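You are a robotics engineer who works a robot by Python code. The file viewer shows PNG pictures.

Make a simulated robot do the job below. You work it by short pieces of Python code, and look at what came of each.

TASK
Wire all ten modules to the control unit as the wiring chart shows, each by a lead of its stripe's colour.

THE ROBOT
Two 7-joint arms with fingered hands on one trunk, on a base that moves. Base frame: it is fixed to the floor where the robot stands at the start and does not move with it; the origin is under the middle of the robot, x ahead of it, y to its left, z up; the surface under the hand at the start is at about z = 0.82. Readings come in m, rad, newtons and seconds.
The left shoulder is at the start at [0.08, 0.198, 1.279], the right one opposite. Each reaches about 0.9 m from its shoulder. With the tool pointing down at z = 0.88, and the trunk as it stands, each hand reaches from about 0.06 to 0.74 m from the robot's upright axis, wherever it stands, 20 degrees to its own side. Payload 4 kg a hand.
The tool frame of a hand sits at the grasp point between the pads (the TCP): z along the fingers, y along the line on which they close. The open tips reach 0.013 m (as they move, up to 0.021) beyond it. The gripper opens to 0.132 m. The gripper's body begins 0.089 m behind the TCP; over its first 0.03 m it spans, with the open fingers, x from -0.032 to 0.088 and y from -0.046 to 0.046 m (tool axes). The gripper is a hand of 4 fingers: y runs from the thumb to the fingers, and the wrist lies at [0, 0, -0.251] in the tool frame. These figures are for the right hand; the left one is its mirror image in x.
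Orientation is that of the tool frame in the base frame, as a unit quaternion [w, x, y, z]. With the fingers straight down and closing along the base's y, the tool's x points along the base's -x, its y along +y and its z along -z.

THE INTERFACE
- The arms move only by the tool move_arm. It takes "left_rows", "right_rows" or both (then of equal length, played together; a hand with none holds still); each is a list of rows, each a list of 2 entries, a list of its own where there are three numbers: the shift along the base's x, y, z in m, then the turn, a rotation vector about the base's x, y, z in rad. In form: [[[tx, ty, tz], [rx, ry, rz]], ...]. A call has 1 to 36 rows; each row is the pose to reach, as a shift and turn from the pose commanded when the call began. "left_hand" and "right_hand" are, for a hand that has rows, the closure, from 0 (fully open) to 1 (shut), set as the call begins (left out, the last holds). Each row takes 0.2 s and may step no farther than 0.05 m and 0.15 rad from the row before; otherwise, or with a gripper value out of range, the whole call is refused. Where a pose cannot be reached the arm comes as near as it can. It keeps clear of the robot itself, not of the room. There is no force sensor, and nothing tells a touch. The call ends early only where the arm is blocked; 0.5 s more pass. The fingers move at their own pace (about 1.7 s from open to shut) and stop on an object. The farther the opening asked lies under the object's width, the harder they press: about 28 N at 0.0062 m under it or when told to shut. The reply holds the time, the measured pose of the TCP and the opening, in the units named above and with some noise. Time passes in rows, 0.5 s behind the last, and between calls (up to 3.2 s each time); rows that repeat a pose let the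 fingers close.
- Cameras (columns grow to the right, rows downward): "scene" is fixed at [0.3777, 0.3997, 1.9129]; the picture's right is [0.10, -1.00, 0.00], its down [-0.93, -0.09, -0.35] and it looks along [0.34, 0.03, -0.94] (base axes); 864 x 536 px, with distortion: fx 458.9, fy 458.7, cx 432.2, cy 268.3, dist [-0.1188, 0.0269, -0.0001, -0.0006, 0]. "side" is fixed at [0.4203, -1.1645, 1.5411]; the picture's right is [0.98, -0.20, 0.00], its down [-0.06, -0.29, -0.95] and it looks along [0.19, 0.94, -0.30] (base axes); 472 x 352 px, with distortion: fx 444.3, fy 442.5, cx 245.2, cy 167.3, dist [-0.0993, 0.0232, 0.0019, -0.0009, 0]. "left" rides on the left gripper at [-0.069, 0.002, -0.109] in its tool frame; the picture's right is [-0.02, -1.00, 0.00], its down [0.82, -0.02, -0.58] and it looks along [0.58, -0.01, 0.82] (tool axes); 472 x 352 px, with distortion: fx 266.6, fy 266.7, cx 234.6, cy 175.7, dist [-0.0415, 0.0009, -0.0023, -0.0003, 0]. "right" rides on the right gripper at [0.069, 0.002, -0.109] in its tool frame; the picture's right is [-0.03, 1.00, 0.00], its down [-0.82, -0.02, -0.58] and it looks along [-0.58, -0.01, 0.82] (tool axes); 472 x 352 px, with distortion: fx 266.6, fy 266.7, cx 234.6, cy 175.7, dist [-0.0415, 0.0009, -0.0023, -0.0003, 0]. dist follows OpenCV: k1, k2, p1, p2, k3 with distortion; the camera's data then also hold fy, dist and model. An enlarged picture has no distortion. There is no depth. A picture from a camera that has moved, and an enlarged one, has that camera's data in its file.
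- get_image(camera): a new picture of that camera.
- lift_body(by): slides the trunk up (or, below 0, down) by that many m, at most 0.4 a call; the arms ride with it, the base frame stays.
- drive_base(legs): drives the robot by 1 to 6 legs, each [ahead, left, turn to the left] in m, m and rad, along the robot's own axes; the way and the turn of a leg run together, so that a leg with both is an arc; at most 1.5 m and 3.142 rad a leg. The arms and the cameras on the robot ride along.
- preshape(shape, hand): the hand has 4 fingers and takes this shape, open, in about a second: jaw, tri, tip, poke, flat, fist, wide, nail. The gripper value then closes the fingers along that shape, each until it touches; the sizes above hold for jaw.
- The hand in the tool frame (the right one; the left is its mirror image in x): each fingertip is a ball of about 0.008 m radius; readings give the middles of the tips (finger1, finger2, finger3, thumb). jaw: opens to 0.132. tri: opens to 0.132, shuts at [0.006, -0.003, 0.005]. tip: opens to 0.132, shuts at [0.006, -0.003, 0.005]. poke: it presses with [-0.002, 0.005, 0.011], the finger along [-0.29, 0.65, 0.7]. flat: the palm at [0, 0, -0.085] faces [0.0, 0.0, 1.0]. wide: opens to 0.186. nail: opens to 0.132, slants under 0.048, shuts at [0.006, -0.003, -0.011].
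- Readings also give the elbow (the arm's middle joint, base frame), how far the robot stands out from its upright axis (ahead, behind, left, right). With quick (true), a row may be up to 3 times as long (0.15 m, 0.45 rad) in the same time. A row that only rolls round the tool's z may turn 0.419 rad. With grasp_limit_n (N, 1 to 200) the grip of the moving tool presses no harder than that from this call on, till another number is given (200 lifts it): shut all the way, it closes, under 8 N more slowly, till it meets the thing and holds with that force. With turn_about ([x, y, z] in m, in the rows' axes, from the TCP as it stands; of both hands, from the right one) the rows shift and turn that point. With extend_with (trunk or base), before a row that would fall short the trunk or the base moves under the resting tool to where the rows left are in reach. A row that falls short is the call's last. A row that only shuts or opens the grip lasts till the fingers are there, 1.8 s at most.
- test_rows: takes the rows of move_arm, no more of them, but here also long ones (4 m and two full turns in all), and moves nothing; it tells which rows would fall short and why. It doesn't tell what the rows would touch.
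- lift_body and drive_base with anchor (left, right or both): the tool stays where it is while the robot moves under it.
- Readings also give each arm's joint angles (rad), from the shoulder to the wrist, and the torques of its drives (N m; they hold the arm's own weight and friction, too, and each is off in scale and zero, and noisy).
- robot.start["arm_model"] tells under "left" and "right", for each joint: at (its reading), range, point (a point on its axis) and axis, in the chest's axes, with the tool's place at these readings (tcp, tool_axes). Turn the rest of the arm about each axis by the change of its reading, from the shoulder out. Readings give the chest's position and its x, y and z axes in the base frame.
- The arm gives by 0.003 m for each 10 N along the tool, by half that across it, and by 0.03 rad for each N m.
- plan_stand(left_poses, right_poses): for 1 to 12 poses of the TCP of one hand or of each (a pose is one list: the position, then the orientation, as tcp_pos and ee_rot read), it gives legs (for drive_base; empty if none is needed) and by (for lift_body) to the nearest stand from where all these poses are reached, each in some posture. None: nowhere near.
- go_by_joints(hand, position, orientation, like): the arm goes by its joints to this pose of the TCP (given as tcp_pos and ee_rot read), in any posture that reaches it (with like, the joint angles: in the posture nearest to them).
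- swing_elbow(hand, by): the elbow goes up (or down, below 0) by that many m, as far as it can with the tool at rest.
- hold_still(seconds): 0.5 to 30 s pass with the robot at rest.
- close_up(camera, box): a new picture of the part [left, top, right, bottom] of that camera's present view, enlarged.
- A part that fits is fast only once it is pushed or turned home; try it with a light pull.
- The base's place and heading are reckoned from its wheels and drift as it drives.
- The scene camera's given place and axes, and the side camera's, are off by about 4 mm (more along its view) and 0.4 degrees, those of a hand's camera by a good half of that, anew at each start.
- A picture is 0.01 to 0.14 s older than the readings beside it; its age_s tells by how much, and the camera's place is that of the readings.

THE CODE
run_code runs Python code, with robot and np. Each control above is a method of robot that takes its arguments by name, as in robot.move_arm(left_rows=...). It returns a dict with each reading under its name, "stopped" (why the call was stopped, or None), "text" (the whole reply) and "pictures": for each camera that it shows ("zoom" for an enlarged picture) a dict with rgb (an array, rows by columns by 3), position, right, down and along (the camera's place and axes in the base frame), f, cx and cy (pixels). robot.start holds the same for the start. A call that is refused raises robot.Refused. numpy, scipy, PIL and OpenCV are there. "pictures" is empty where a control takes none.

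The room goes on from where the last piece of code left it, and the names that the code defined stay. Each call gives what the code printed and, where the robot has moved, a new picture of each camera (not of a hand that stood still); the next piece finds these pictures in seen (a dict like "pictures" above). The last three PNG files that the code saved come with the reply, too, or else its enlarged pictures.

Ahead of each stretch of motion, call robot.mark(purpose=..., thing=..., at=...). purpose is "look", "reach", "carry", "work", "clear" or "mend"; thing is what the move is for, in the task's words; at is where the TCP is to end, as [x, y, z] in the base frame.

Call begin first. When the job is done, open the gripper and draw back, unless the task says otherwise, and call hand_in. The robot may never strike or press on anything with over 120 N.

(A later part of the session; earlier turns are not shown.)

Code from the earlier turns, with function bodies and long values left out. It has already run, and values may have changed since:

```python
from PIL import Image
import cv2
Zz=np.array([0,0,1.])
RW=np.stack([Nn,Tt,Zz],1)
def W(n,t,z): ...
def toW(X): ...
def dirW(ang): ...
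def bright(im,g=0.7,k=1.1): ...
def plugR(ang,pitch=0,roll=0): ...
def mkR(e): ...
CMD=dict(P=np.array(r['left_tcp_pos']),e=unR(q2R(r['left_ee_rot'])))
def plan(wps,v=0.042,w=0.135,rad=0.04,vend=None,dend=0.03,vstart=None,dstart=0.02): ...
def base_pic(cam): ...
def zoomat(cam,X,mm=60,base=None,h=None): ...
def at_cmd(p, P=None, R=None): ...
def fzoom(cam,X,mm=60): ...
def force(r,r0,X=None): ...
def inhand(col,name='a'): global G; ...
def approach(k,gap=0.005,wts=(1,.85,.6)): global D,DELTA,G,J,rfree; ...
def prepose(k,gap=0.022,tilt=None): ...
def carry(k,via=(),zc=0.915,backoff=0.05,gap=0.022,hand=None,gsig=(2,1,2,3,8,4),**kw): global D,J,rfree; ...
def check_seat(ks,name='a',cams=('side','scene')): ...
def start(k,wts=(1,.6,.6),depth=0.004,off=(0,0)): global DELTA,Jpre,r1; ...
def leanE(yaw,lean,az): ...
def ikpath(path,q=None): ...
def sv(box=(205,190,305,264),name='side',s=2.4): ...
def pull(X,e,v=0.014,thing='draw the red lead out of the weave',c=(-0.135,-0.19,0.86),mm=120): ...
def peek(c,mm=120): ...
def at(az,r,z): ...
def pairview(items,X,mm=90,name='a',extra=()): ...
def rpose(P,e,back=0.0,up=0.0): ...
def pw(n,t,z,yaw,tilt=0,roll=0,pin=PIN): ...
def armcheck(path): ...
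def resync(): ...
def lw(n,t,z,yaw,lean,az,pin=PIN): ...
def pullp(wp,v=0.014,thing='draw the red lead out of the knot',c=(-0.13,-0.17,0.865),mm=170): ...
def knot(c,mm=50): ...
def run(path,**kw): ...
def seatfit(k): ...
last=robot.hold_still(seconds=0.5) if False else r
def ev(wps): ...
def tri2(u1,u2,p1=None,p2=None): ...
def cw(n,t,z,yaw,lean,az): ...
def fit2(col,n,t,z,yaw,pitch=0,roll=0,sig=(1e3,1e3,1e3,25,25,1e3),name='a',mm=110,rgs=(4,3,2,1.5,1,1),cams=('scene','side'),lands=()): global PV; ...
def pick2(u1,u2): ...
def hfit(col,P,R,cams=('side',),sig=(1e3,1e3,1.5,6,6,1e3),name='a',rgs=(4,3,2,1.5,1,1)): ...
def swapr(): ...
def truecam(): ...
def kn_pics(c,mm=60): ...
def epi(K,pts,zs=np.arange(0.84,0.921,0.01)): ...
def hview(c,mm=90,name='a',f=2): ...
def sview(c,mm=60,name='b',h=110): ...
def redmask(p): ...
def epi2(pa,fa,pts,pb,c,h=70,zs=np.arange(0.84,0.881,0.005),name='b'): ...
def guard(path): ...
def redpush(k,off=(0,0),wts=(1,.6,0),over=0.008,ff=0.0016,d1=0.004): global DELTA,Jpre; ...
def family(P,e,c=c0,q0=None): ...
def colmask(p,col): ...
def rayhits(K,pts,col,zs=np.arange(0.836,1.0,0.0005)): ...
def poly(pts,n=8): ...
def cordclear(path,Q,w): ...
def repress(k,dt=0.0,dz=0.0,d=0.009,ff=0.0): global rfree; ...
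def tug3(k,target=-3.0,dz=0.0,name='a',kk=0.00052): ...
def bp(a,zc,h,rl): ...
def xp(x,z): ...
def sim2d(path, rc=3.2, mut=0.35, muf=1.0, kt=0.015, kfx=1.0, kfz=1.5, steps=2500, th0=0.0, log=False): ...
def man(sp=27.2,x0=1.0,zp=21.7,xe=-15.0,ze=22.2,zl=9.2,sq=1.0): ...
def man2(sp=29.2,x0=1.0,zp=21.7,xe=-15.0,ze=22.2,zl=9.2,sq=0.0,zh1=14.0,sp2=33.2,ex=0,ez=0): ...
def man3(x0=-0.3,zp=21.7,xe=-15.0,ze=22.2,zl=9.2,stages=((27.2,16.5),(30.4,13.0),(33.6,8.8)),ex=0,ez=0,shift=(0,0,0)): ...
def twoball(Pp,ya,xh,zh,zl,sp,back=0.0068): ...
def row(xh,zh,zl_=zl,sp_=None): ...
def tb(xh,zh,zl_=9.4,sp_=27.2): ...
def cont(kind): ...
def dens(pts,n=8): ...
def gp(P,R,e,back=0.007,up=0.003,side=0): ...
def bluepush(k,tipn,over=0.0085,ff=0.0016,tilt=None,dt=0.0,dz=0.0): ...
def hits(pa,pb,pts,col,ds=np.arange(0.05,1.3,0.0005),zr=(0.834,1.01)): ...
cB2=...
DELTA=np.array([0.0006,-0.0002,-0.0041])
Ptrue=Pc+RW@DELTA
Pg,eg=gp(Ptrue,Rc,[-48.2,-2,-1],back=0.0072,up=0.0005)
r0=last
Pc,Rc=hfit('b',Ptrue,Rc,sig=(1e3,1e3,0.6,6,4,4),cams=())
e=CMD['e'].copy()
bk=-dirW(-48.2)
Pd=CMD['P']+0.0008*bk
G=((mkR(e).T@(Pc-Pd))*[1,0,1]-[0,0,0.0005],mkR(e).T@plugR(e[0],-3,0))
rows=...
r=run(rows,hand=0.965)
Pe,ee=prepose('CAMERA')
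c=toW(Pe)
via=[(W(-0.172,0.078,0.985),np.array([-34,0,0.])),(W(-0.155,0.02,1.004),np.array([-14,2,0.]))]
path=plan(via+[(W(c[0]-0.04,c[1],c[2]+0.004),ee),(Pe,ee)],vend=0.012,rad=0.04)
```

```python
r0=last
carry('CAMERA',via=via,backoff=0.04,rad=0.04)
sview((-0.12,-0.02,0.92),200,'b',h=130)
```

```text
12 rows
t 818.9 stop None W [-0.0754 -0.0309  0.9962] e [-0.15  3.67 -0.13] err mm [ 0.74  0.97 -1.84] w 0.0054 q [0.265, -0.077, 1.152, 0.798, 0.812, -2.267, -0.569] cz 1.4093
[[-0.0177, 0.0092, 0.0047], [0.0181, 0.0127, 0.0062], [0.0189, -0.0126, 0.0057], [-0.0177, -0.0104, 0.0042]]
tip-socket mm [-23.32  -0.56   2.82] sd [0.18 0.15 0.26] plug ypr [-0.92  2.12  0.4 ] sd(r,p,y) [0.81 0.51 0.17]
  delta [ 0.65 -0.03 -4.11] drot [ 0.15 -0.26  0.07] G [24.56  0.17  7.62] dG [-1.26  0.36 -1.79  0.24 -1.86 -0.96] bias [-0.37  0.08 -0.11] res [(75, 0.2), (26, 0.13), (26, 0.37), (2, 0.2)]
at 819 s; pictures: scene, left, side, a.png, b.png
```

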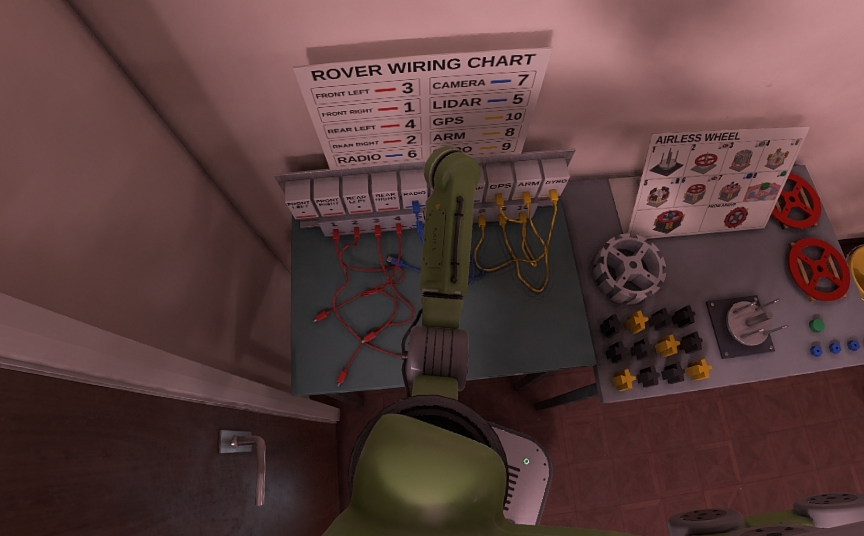

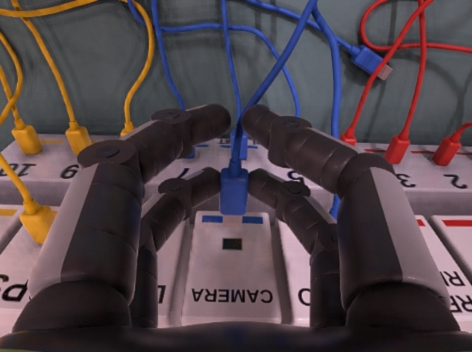

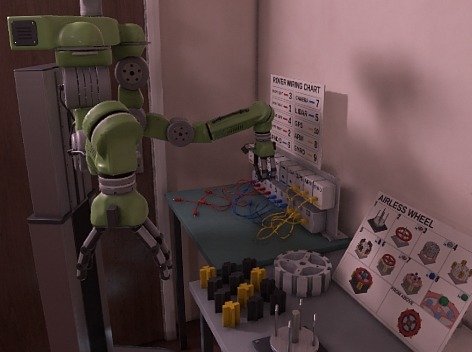

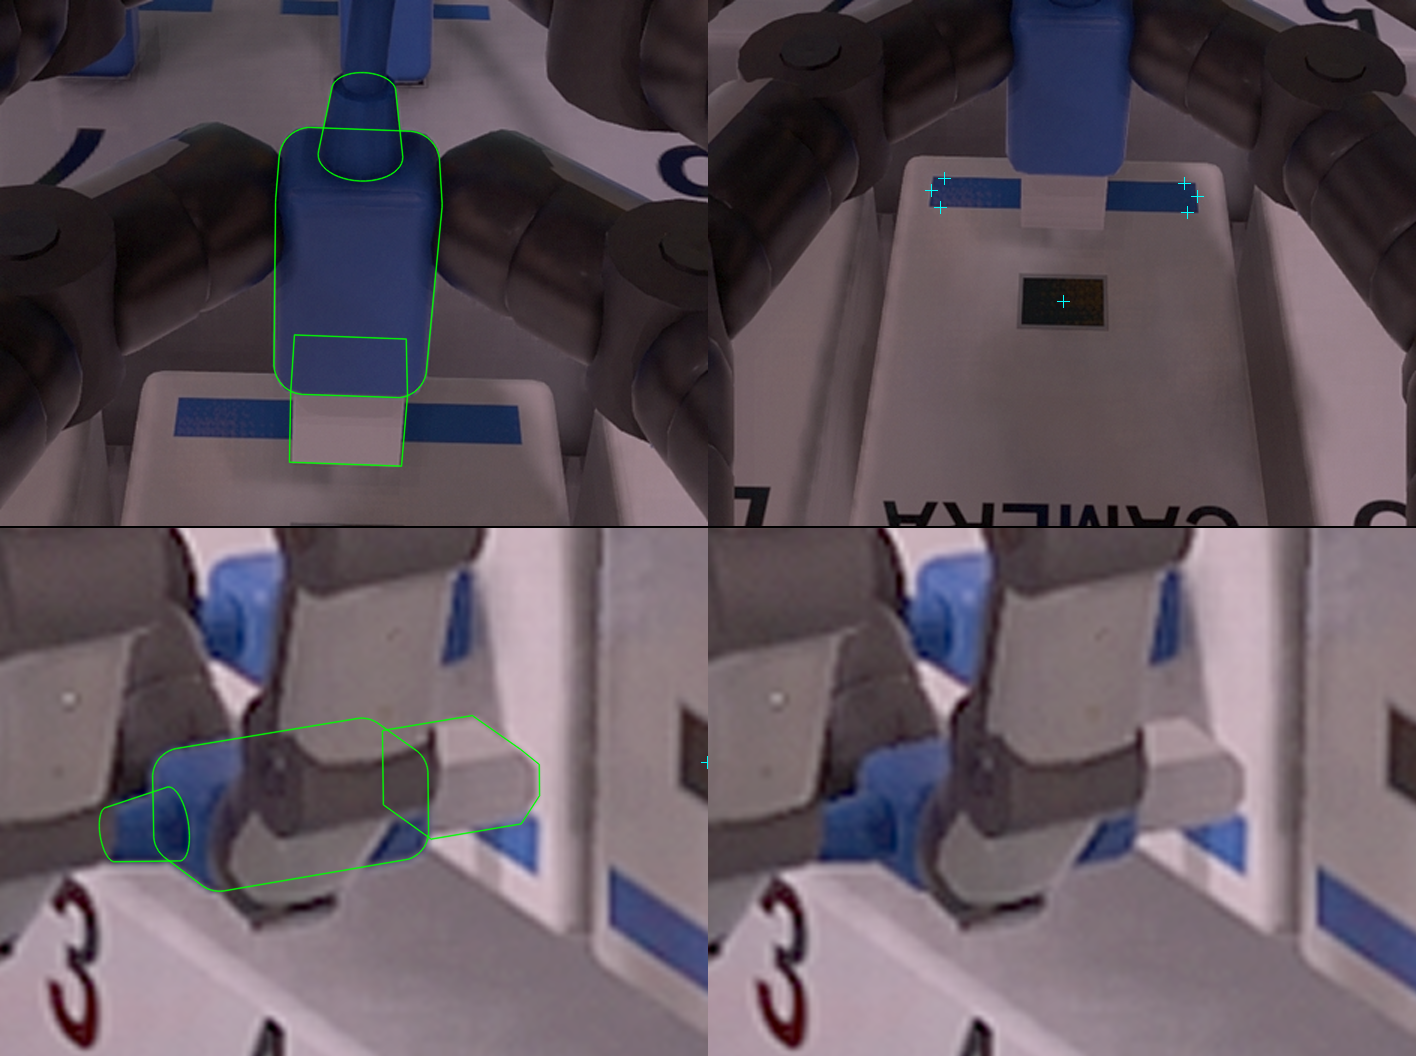

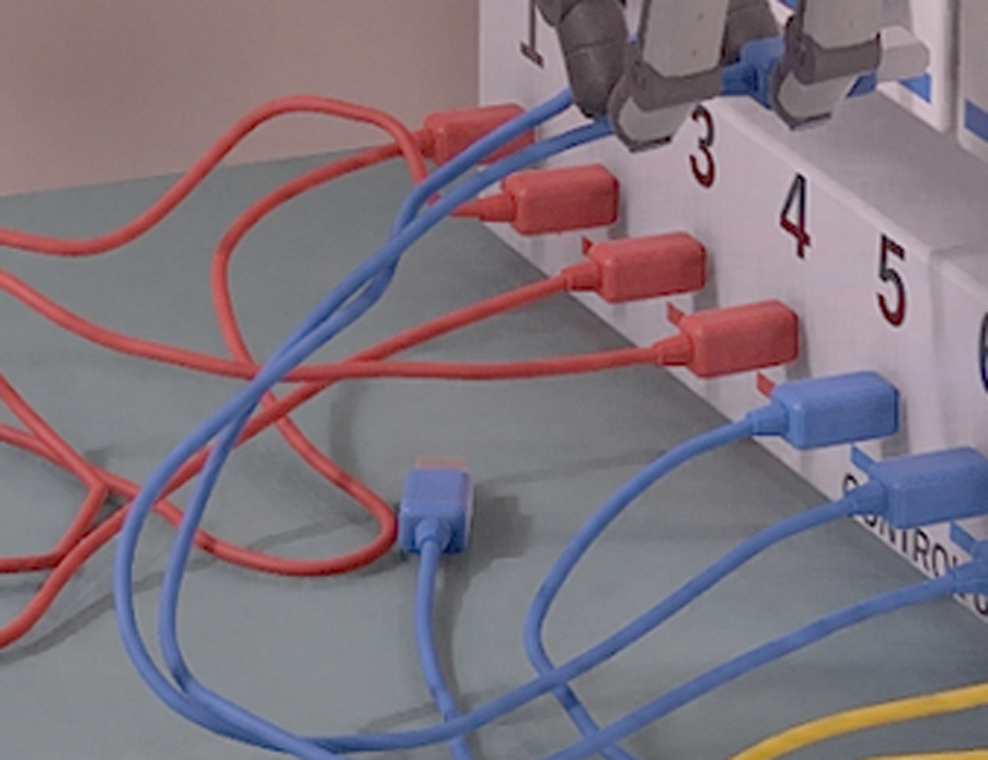

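```python
approach('CAMERA',gap=0.005,wts=(1,.85,.6))
```

```text
t 820.5 stop None W [-0.0554 -0.032   0.9971] e [ 0.9   1.77 -0.65] err mm [2.23 0.19 0.24] w 0.0055 q [0.279, 0.054, 1.086, 0.695, 0.822, -2.26, -0.567] cz 1.4093
tip-socket mm [-5.12  0.06 -0.19] sd [0.19 0.13 0.33] plug ypr [ 0.04 -0.57 -0.38] sd(r,p,y) [0.84 0.59 0.17]
  delta [ 0.92 -0.03 -4.42] drot [ 0.06  0.29 -0.03] G [24.25  0.07  6.84] dG [-0.3  -0.1  -0.79 -0.45  0.35  0.14] bias [-0.66 -0.04 -0.22] res [(74, 0.2), (22, 0.54), (4, 3.09), (2, 0.18)]
at 821 s; pictures: scene, left, side, a.png
```

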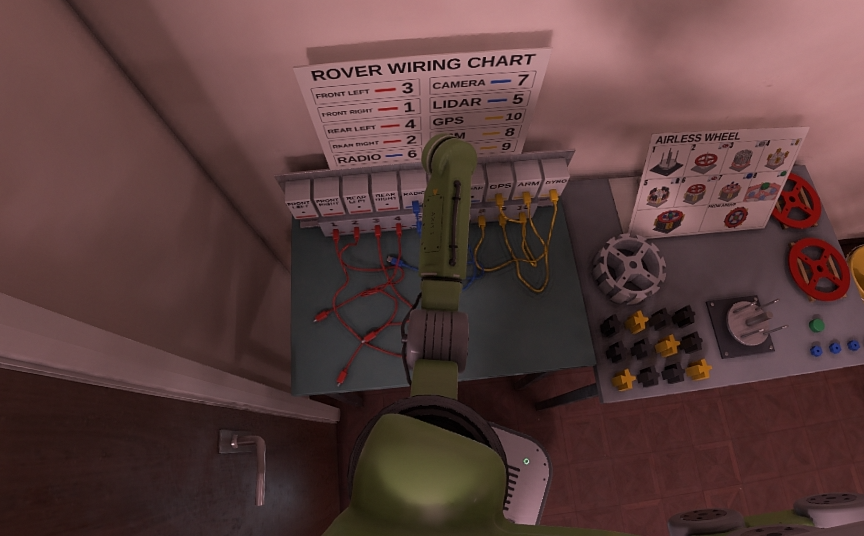

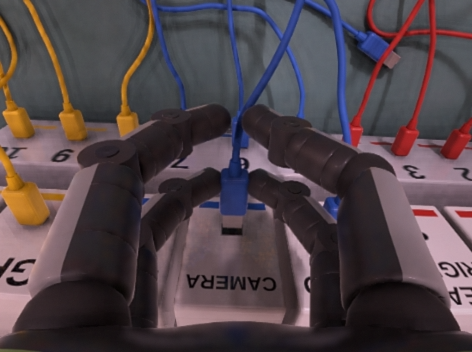

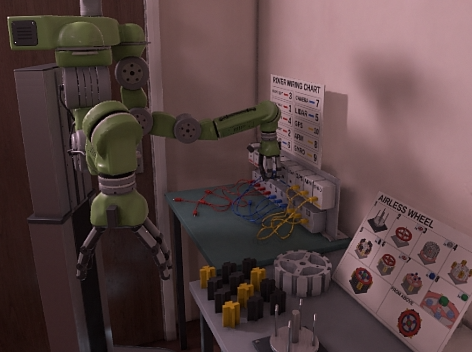

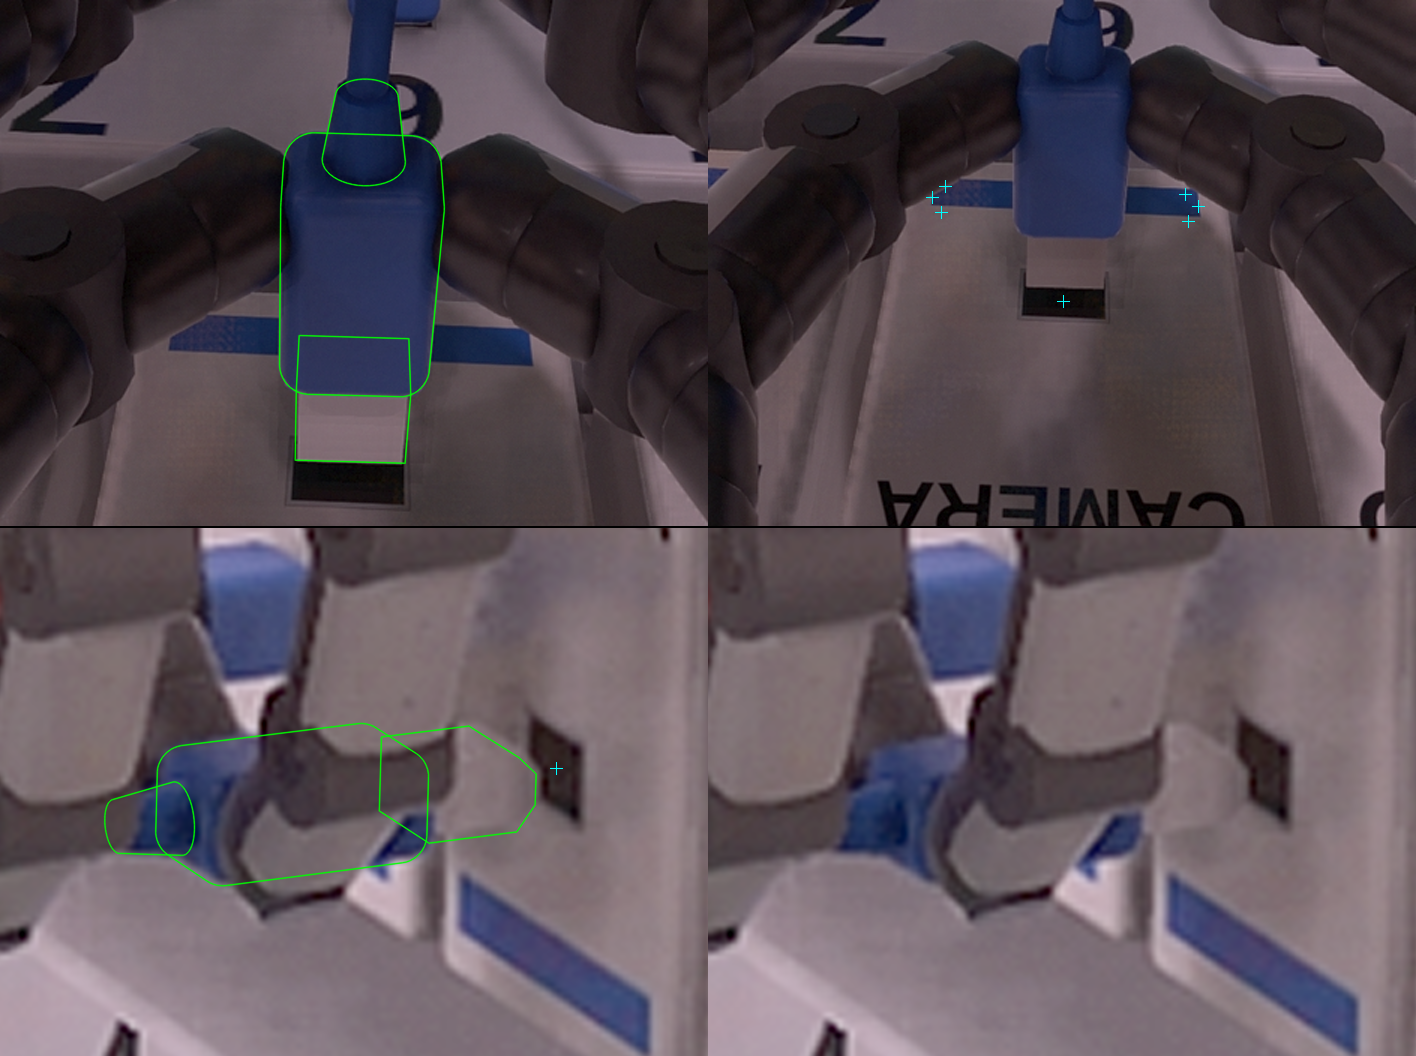

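```python
start('CAMERA',wts=(1,.3,.6),depth=0.0025,off=(0,0.0003))
```

```text
t 821.8 stop None W [-0.049  -0.0318  0.9951] e [ 1.    1.84 -0.08] err mm [ 1.08  0.38 -2.1 ] w 0.0055 q [0.276, 0.101, 1.033, 0.7, 0.812, -2.262, -0.567] cz 1.4093
start (array([-0.4,  0.2,  1.3]), 3.1) [0.0092, 0.0127, -0.0126, -0.0104]
tip-socket mm [3.13 0.02 0.09] sd [0.26 0.44 0.35] plug ypr [ 0.08 -0.45 -0.05] sd(r,p,y) [0.67 0.55 0.16]
  delta [ 1.18  0.   -4.18] drot [-0.07 -0.06  0.1 ] G [24.57  0.17  7.42] dG [ 0.5   0.1   0.59  0.23  0.4  -0.05] bias [-0.49  0.05  0.01] res [(75, 0.2), (21, 0.14), (3, 0.2)]
at 822 s; pictures: scene, left, side, b.png, a.png
```

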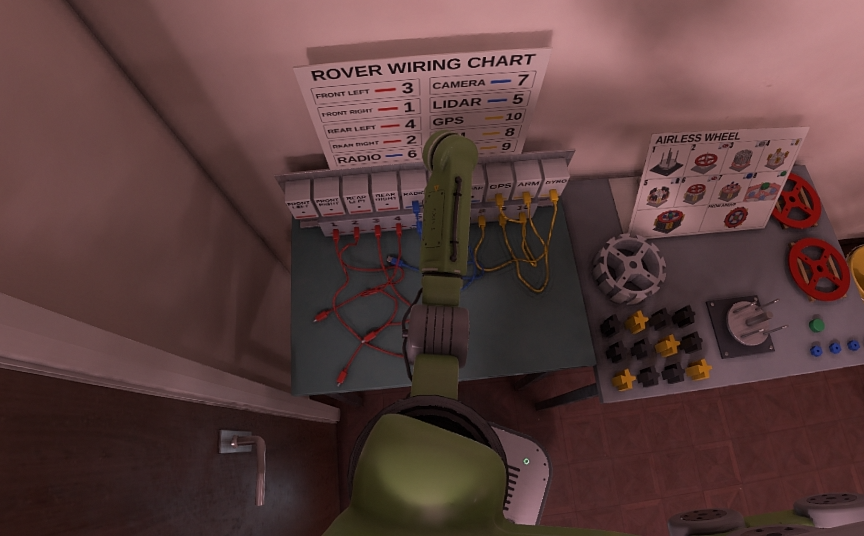

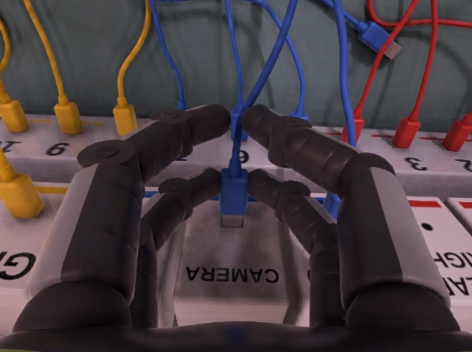

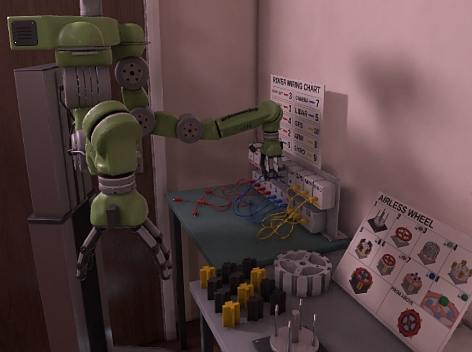

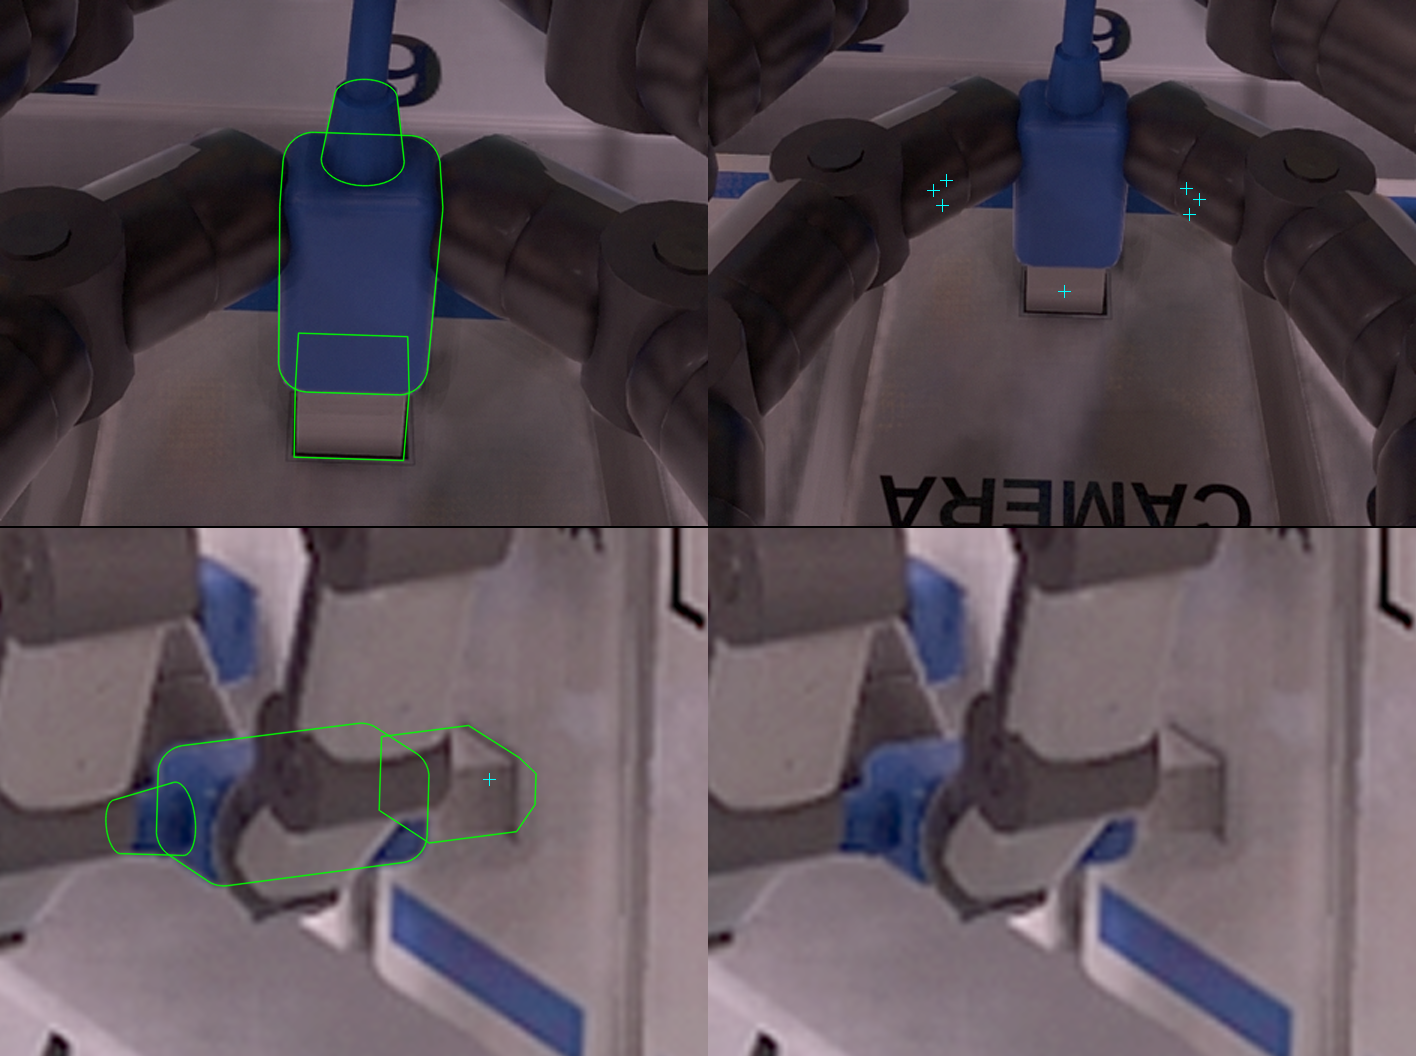

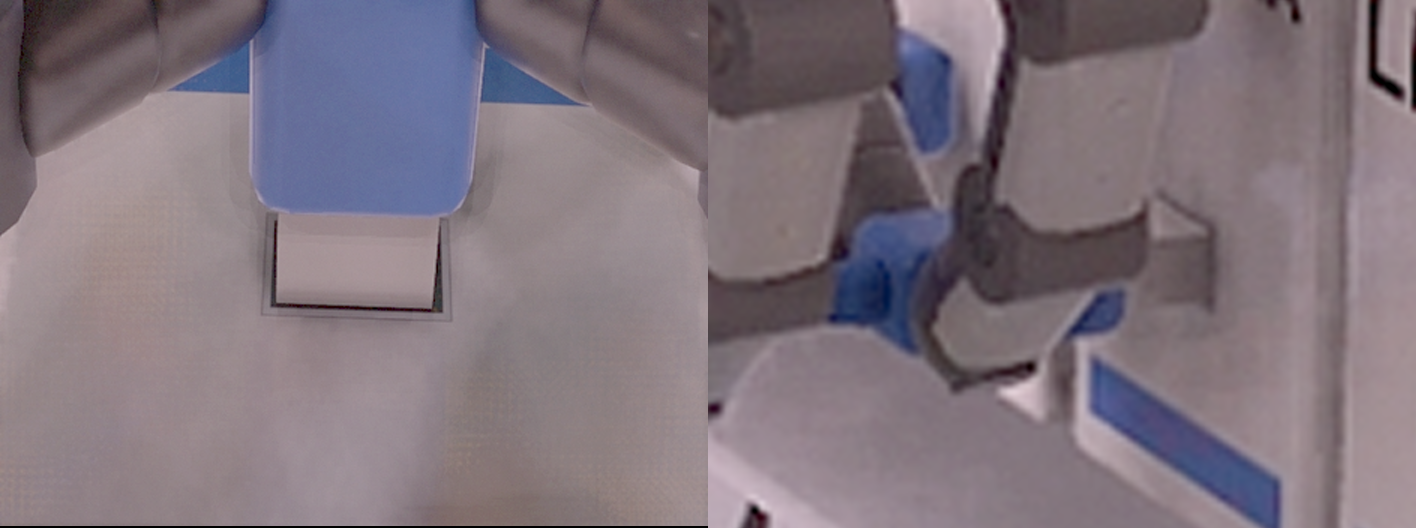

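```python
bluepush('CAMERA',0.0031,over=0.008,ff=0.0014)
check_seat(['CAMERA'],None,cams=('side',))
```

```text
t 823.6 stop None W [-0.0354 -0.0311  0.9972] e [0.89 1.85 0.03] err mm [-3.71  1.13 -1.4 ] w 0.0 q [0.283, 0.187, 0.97, 0.656, 0.791, -2.229, -0.595] cz 1.4096
push (array([11.2,  0.5,  2.8]), 2.9) [0.0039, 0.0111, -0.0107, -0.0038]
CAMERA front gap mm 0.01 t,z [0.1 0.2] [-0.4 -0.7  0.3] 0.49 32 0.4
at 824 s; pictures: scene, left, side, a.png
```

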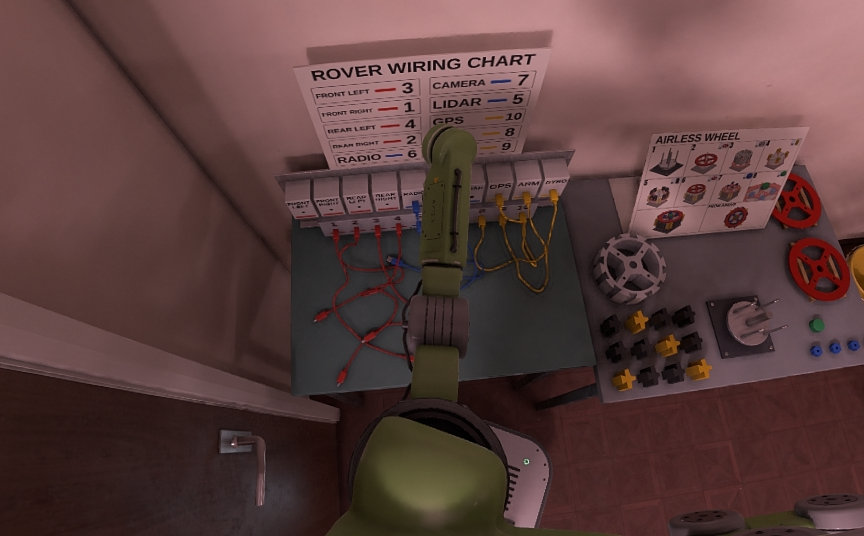

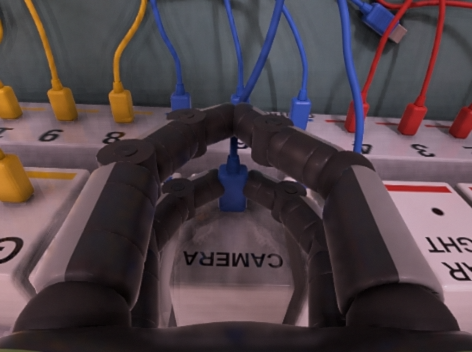

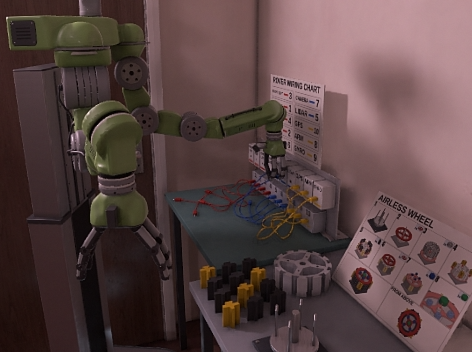

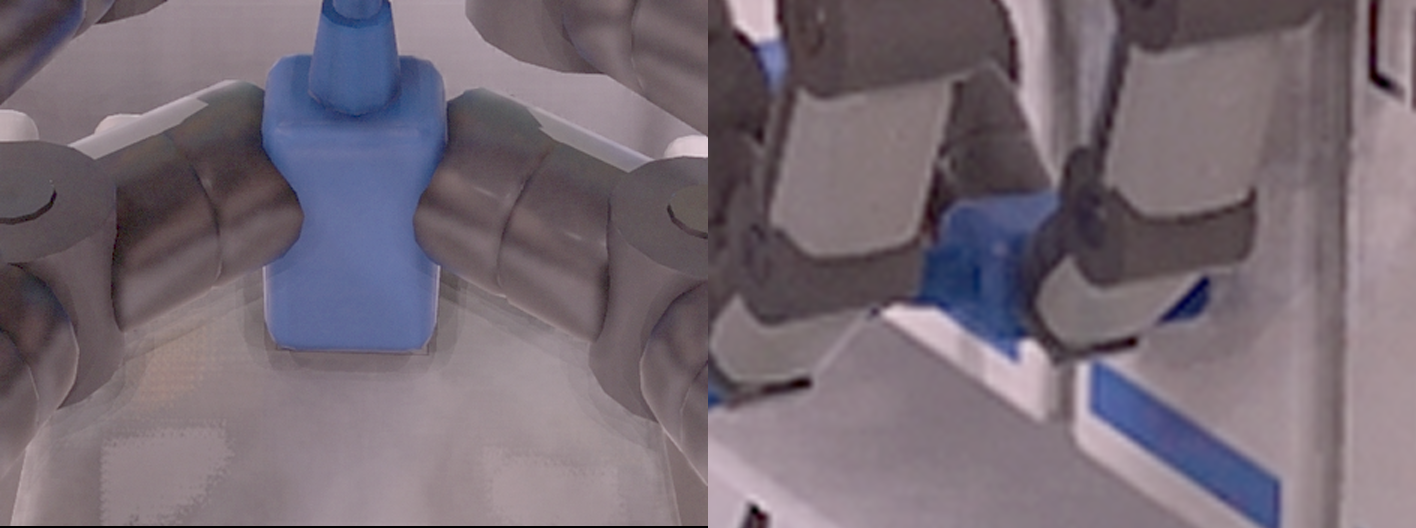

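```python
tug3('CAMERA',dz=-0.0014,kk=0.00052)
peek((-0.13,-0.02,0.88),190)
```

```text
t 824.3 stop None W [-0.0358 -0.0303  0.9955] e [ 0.77  2.3  -0.01] err mm [ 3.22  1.93 -1.7 ] w 0.0 q [0.281, 0.154, 0.995, 0.677, 0.794, -2.232, -0.59] cz 1.4095
pull 7.4 (array([-3.2,  0.4,  3.3]), 1.9)
at 824 s; pictures: scene, side, a.png, b.png, c.png
```

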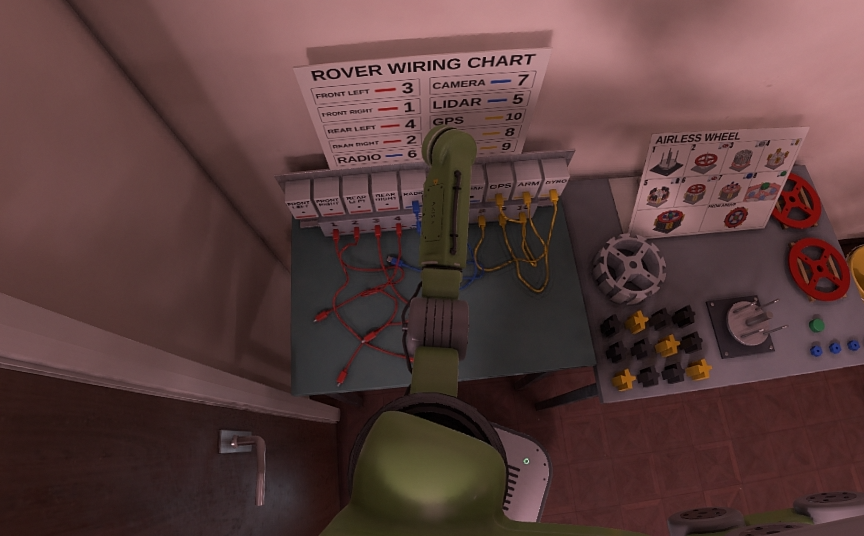

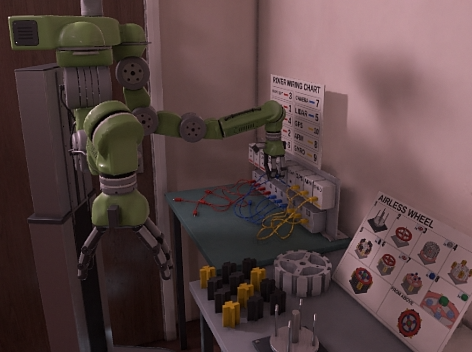

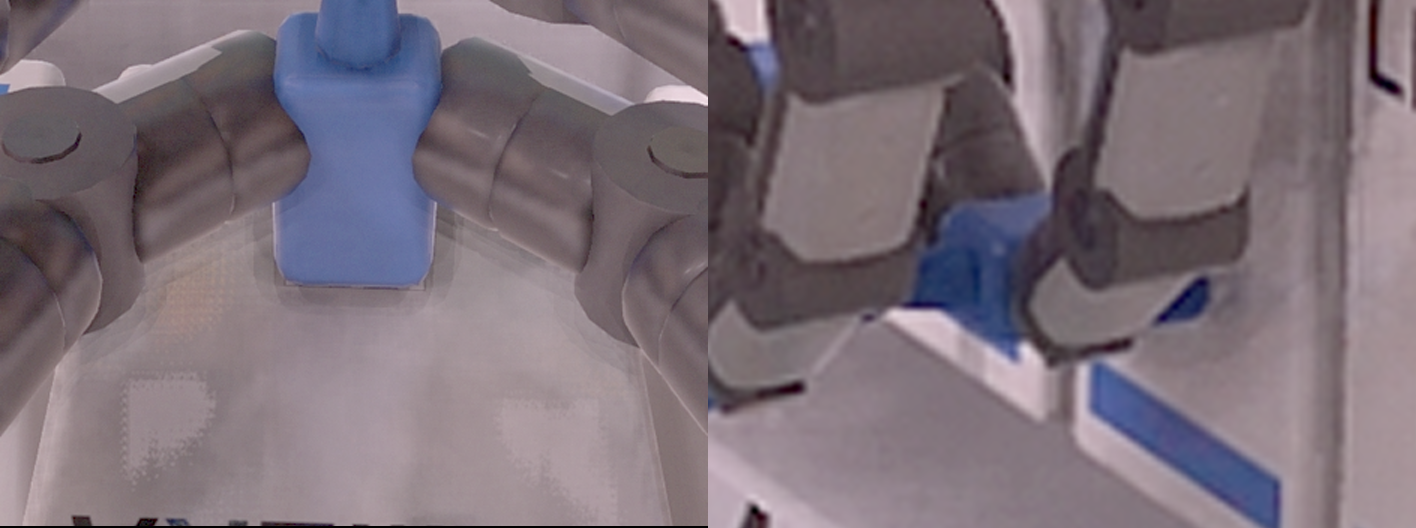

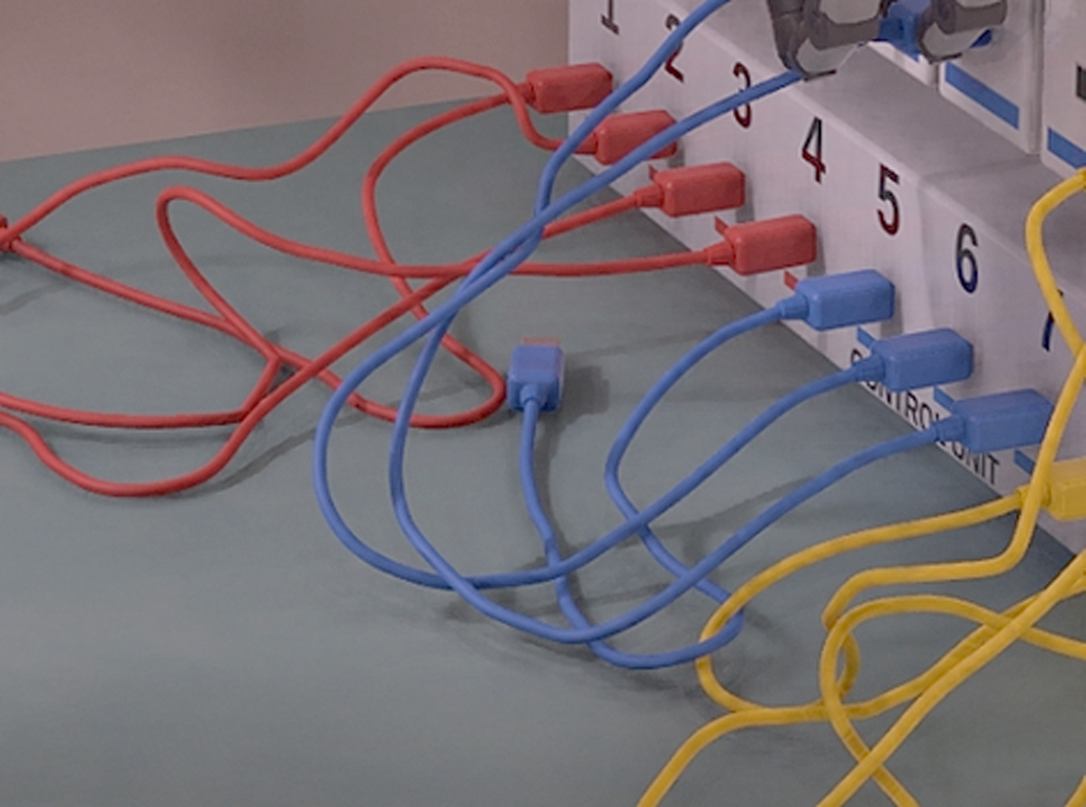

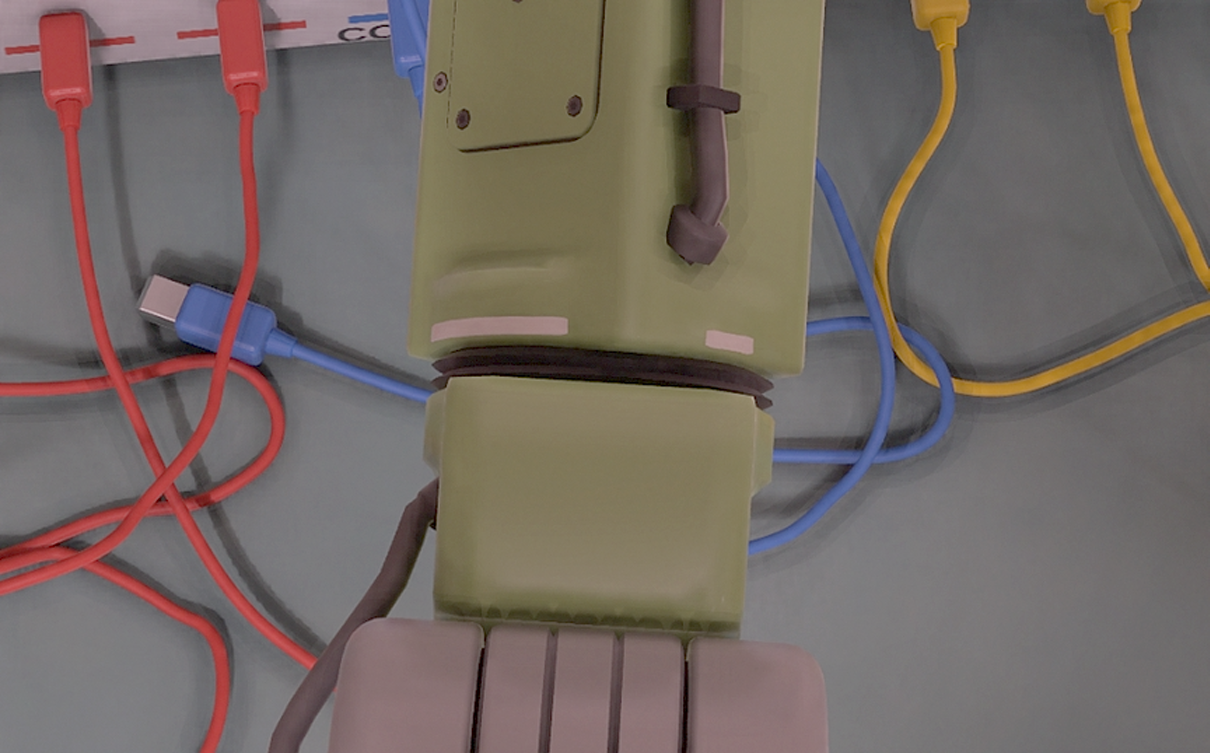

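```python
sview((-0.155,0.0,0.925),50,'b',h=110)
b=at_cmd(base_pic('left'),CMD['P']+RW@DELTA,mkR(CMD['e']))
hz=at_cmd(zoomat('left',W(-0.11,0.0,0.90),170,b),CMD['P']+RW@DELTA,mkR(CMD['e']))
Image.fromarray(cv2.resize(bright(hz['rgb'],.6),None,fx=2,fy=2,interpolation=cv2.INTER_CUBIC)).save('a.png')
PB1,RB1=fit2('b',-0.092,0.076,0.843,68,name='c',lands=((0.007,0),))
```

```text
[-0.0901  0.0859  0.8438] [63.9  5.7  3.8] {'med': 0.68, 'n': 108, 'sd': [0.3, 0.43, 0.3, 2.51, 1.63, 0.69]}
at 824 s; pictures: b.png, a.png, c.png
```

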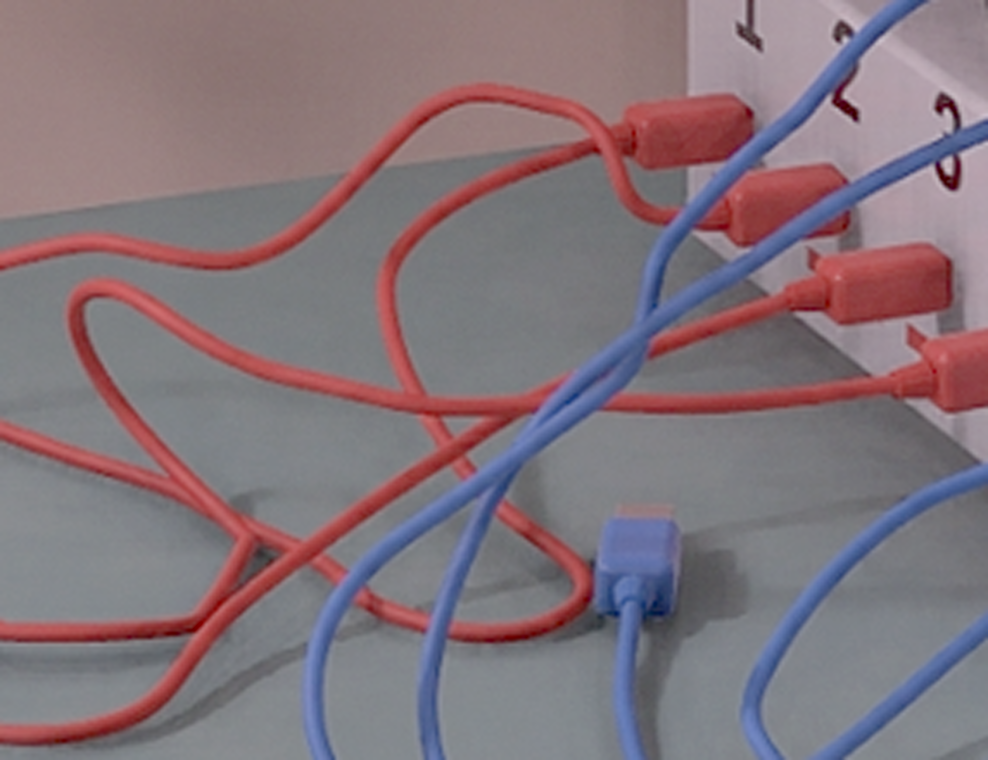

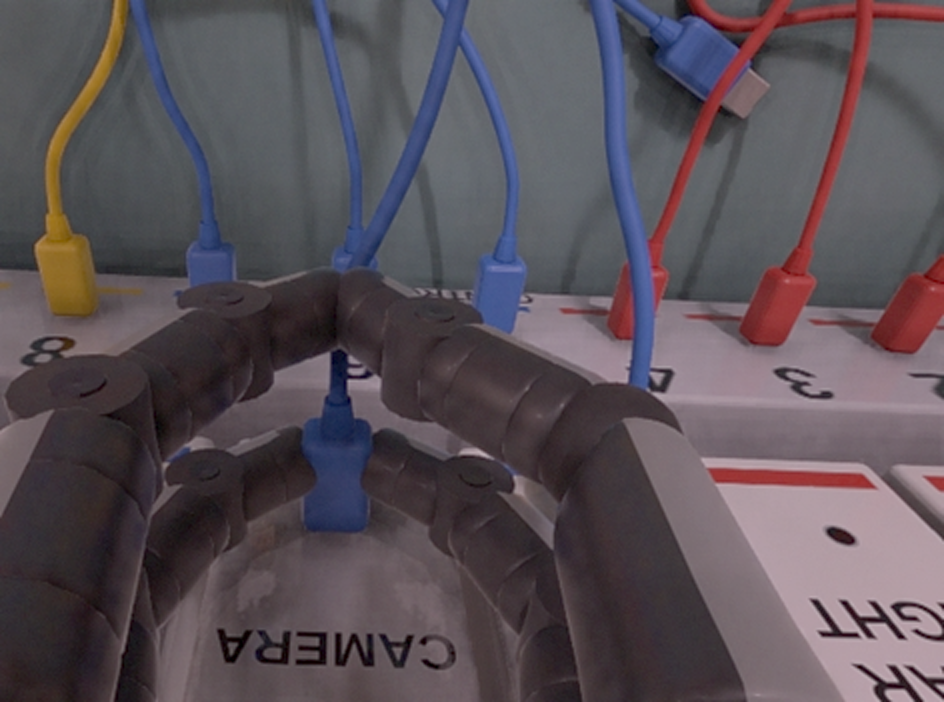

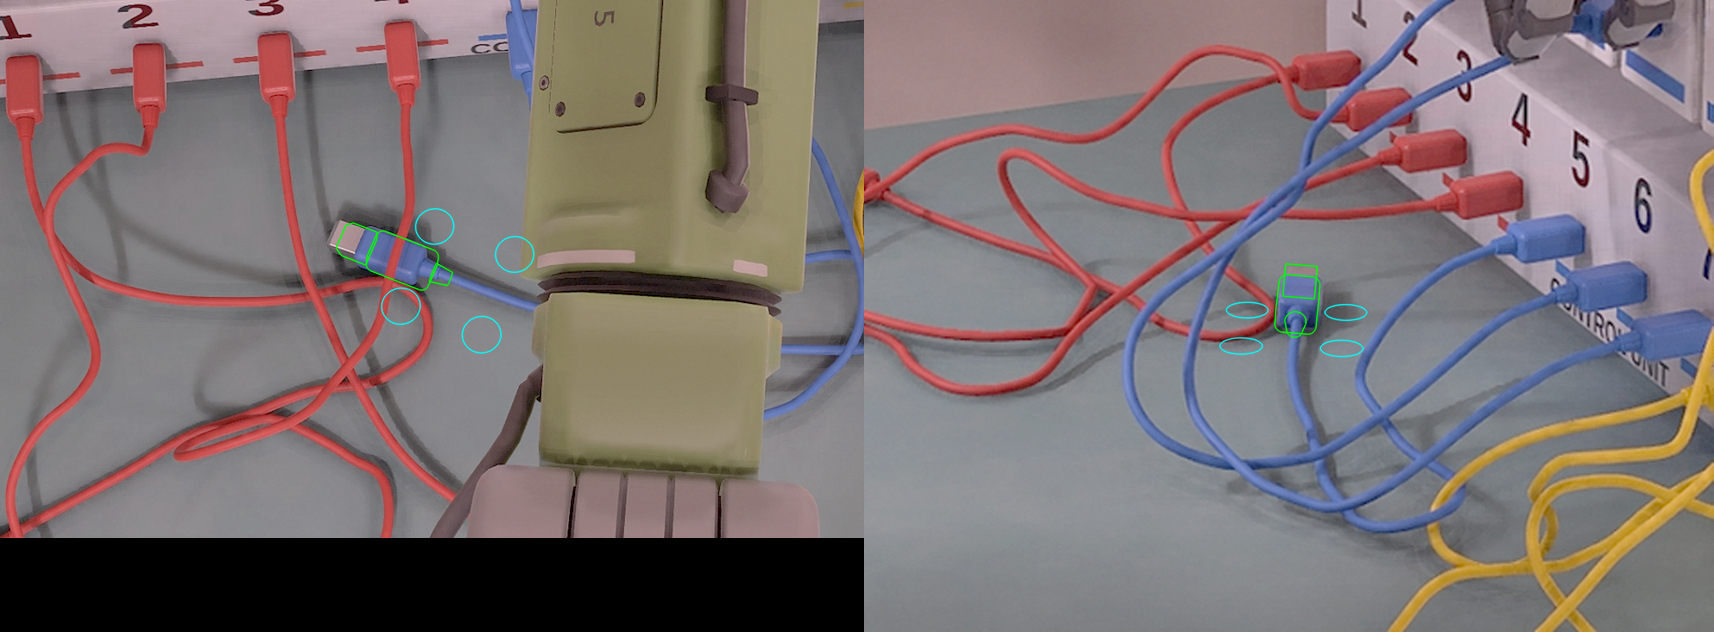

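```python
PB1,RB1=fit2('b',-0.0885,0.090,0.8432,67,pitch=2,name='c',mm=70,rgs=(2,1.5,1,1),sig=(1e3,1e3,1e3,10,10,1e3))
sz=fzoom('side',W(-0.12,0.02,0.90),200);sc=fzoom('scene',W(-0.11,0.07,0.86),150)
Image.fromarray(cv2.resize(bright(sz['rgb'],.6),None,fx=2,fy=2,interpolation=cv2.INTER_CUBIC)).save('b.png')
Image.fromarray(cv2.resize(bright(sc['rgb'],.6),None,fx=1.5,fy=1.5,interpolation=cv2.INTER_CUBIC)).save('a.png')
print('B2up');_=hits(hz,sz,[(321,185),(321,150),(315,115),(309,80),(305,40),(301,4)],'b')
print('B3up');_=hits(hz,sz,[(185,125),(203,88),(218,48),(228,4)],'b')
print('B1port');_=hits(hz,sz,[(256,100),(254,70),(243,40),(235,22)],'b',zr=(0.834,0.9))
print('R3');_=hits(hz,sz,[(332,108),(343,80),(356,52),(372,26),(388,5)],'r',zr=(0.834,0.91))
```

```text
[-0.0875  0.0905  0.843 ] [64.2 -0.9  2.7] {'med': 0.22, 'n': 143, 'sd': [0.12, 0.1, 0.23, 2.09, 1.21, 0.55]}
B2up
(321, 185) [[-0.045, 0.031, 0.983, 14], [-0.022, 0.054, 0.943, 15], [0.034, 0.109, 0.846, 60]]
(321, 150) [[-0.059, 0.029, 0.979, 15], [-0.042, 0.048, 0.94, 14], [-0.003, 0.095, 0.851, 20]]
(315, 115) [[-0.071, 0.025, 0.972, 16], [-0.06, 0.04, 0.939, 13], [-0.032, 0.081, 0.851, 18]]
(309, 80) [[-0.082, 0.022, 0.964, 15], [-0.076, 0.033, 0.935, 12], [-0.055, 0.072, 0.84, 22]]
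(305, 40) [[-0.095, 0.018, 0.957, 16], [-0.092, 0.029, 0.929, 17]]
(301, 4) [[-0.106, 0.016, 0.949, 17], [-0.106, 0.023, 0.927, 17], [-0.103, 0.045, 0.862, 54]]
B3up
(185, 125) [[-0.077, -0.029, 1.005, 10], [-0.065, -0.028, 0.974, 8], [-0.039, -0.024, 0.902, 38], [-0.03, -0.022, 0.879, 19], [-0.02, -0.021, 0.852, 15]]
(203, 88) [[-0.086, -0.024, 0.997, 10], [-0.078, -0.021, 0.966, 10], [-0.06, -0.014, 0.897, 13], [-0.052, -0.011, 0.866, 13], [-0.044, -0.008, 0.837, 10]]
(218, 48) [[-0.095, -0.019, 0.984, 13], [-0.091, -0.016, 0.958, 9], [-0.08, -0.006, 0.883, 16], [-0.074, -0.0, 0.844, 16]]
(228, 4) [[-0.106, -0.016, 0.973, 12], [-0.105, -0.013, 0.949, 11], [-0.1, 0.002, 0.848, 42]]
B1port
(256, 100) [[-0.049, 0.025, 0.878, 15], [-0.038, 0.035, 0.841, 15]]
(254, 70) [[-0.066, 0.021, 0.873, 16]]
(243, 40) [[-0.083, 0.012, 0.866, 19]]
(235, 22) [[-0.092, 0.006, 0.861, 21]]
R3
(332, 108) [[-0.054, 0.065, 0.905, 26], [-0.047, 0.077, 0.881, 14]]
(343, 80) [[-0.07, 0.065, 0.906, 17], [-0.064, 0.078, 0.881, 13]]
(356, 52) [[-0.084, 0.069, 0.901, 15], [-0.081, 0.079, 0.882, 11]]
(372, 26) [[-0.095, 0.082, 0.883, 10], [-0.091, 0.108, 0.836, 6]]
(388, 5) [[-0.104, 0.107, 0.847, 13]]
at 824 s; pictures: c.png, b.png, a.png
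```

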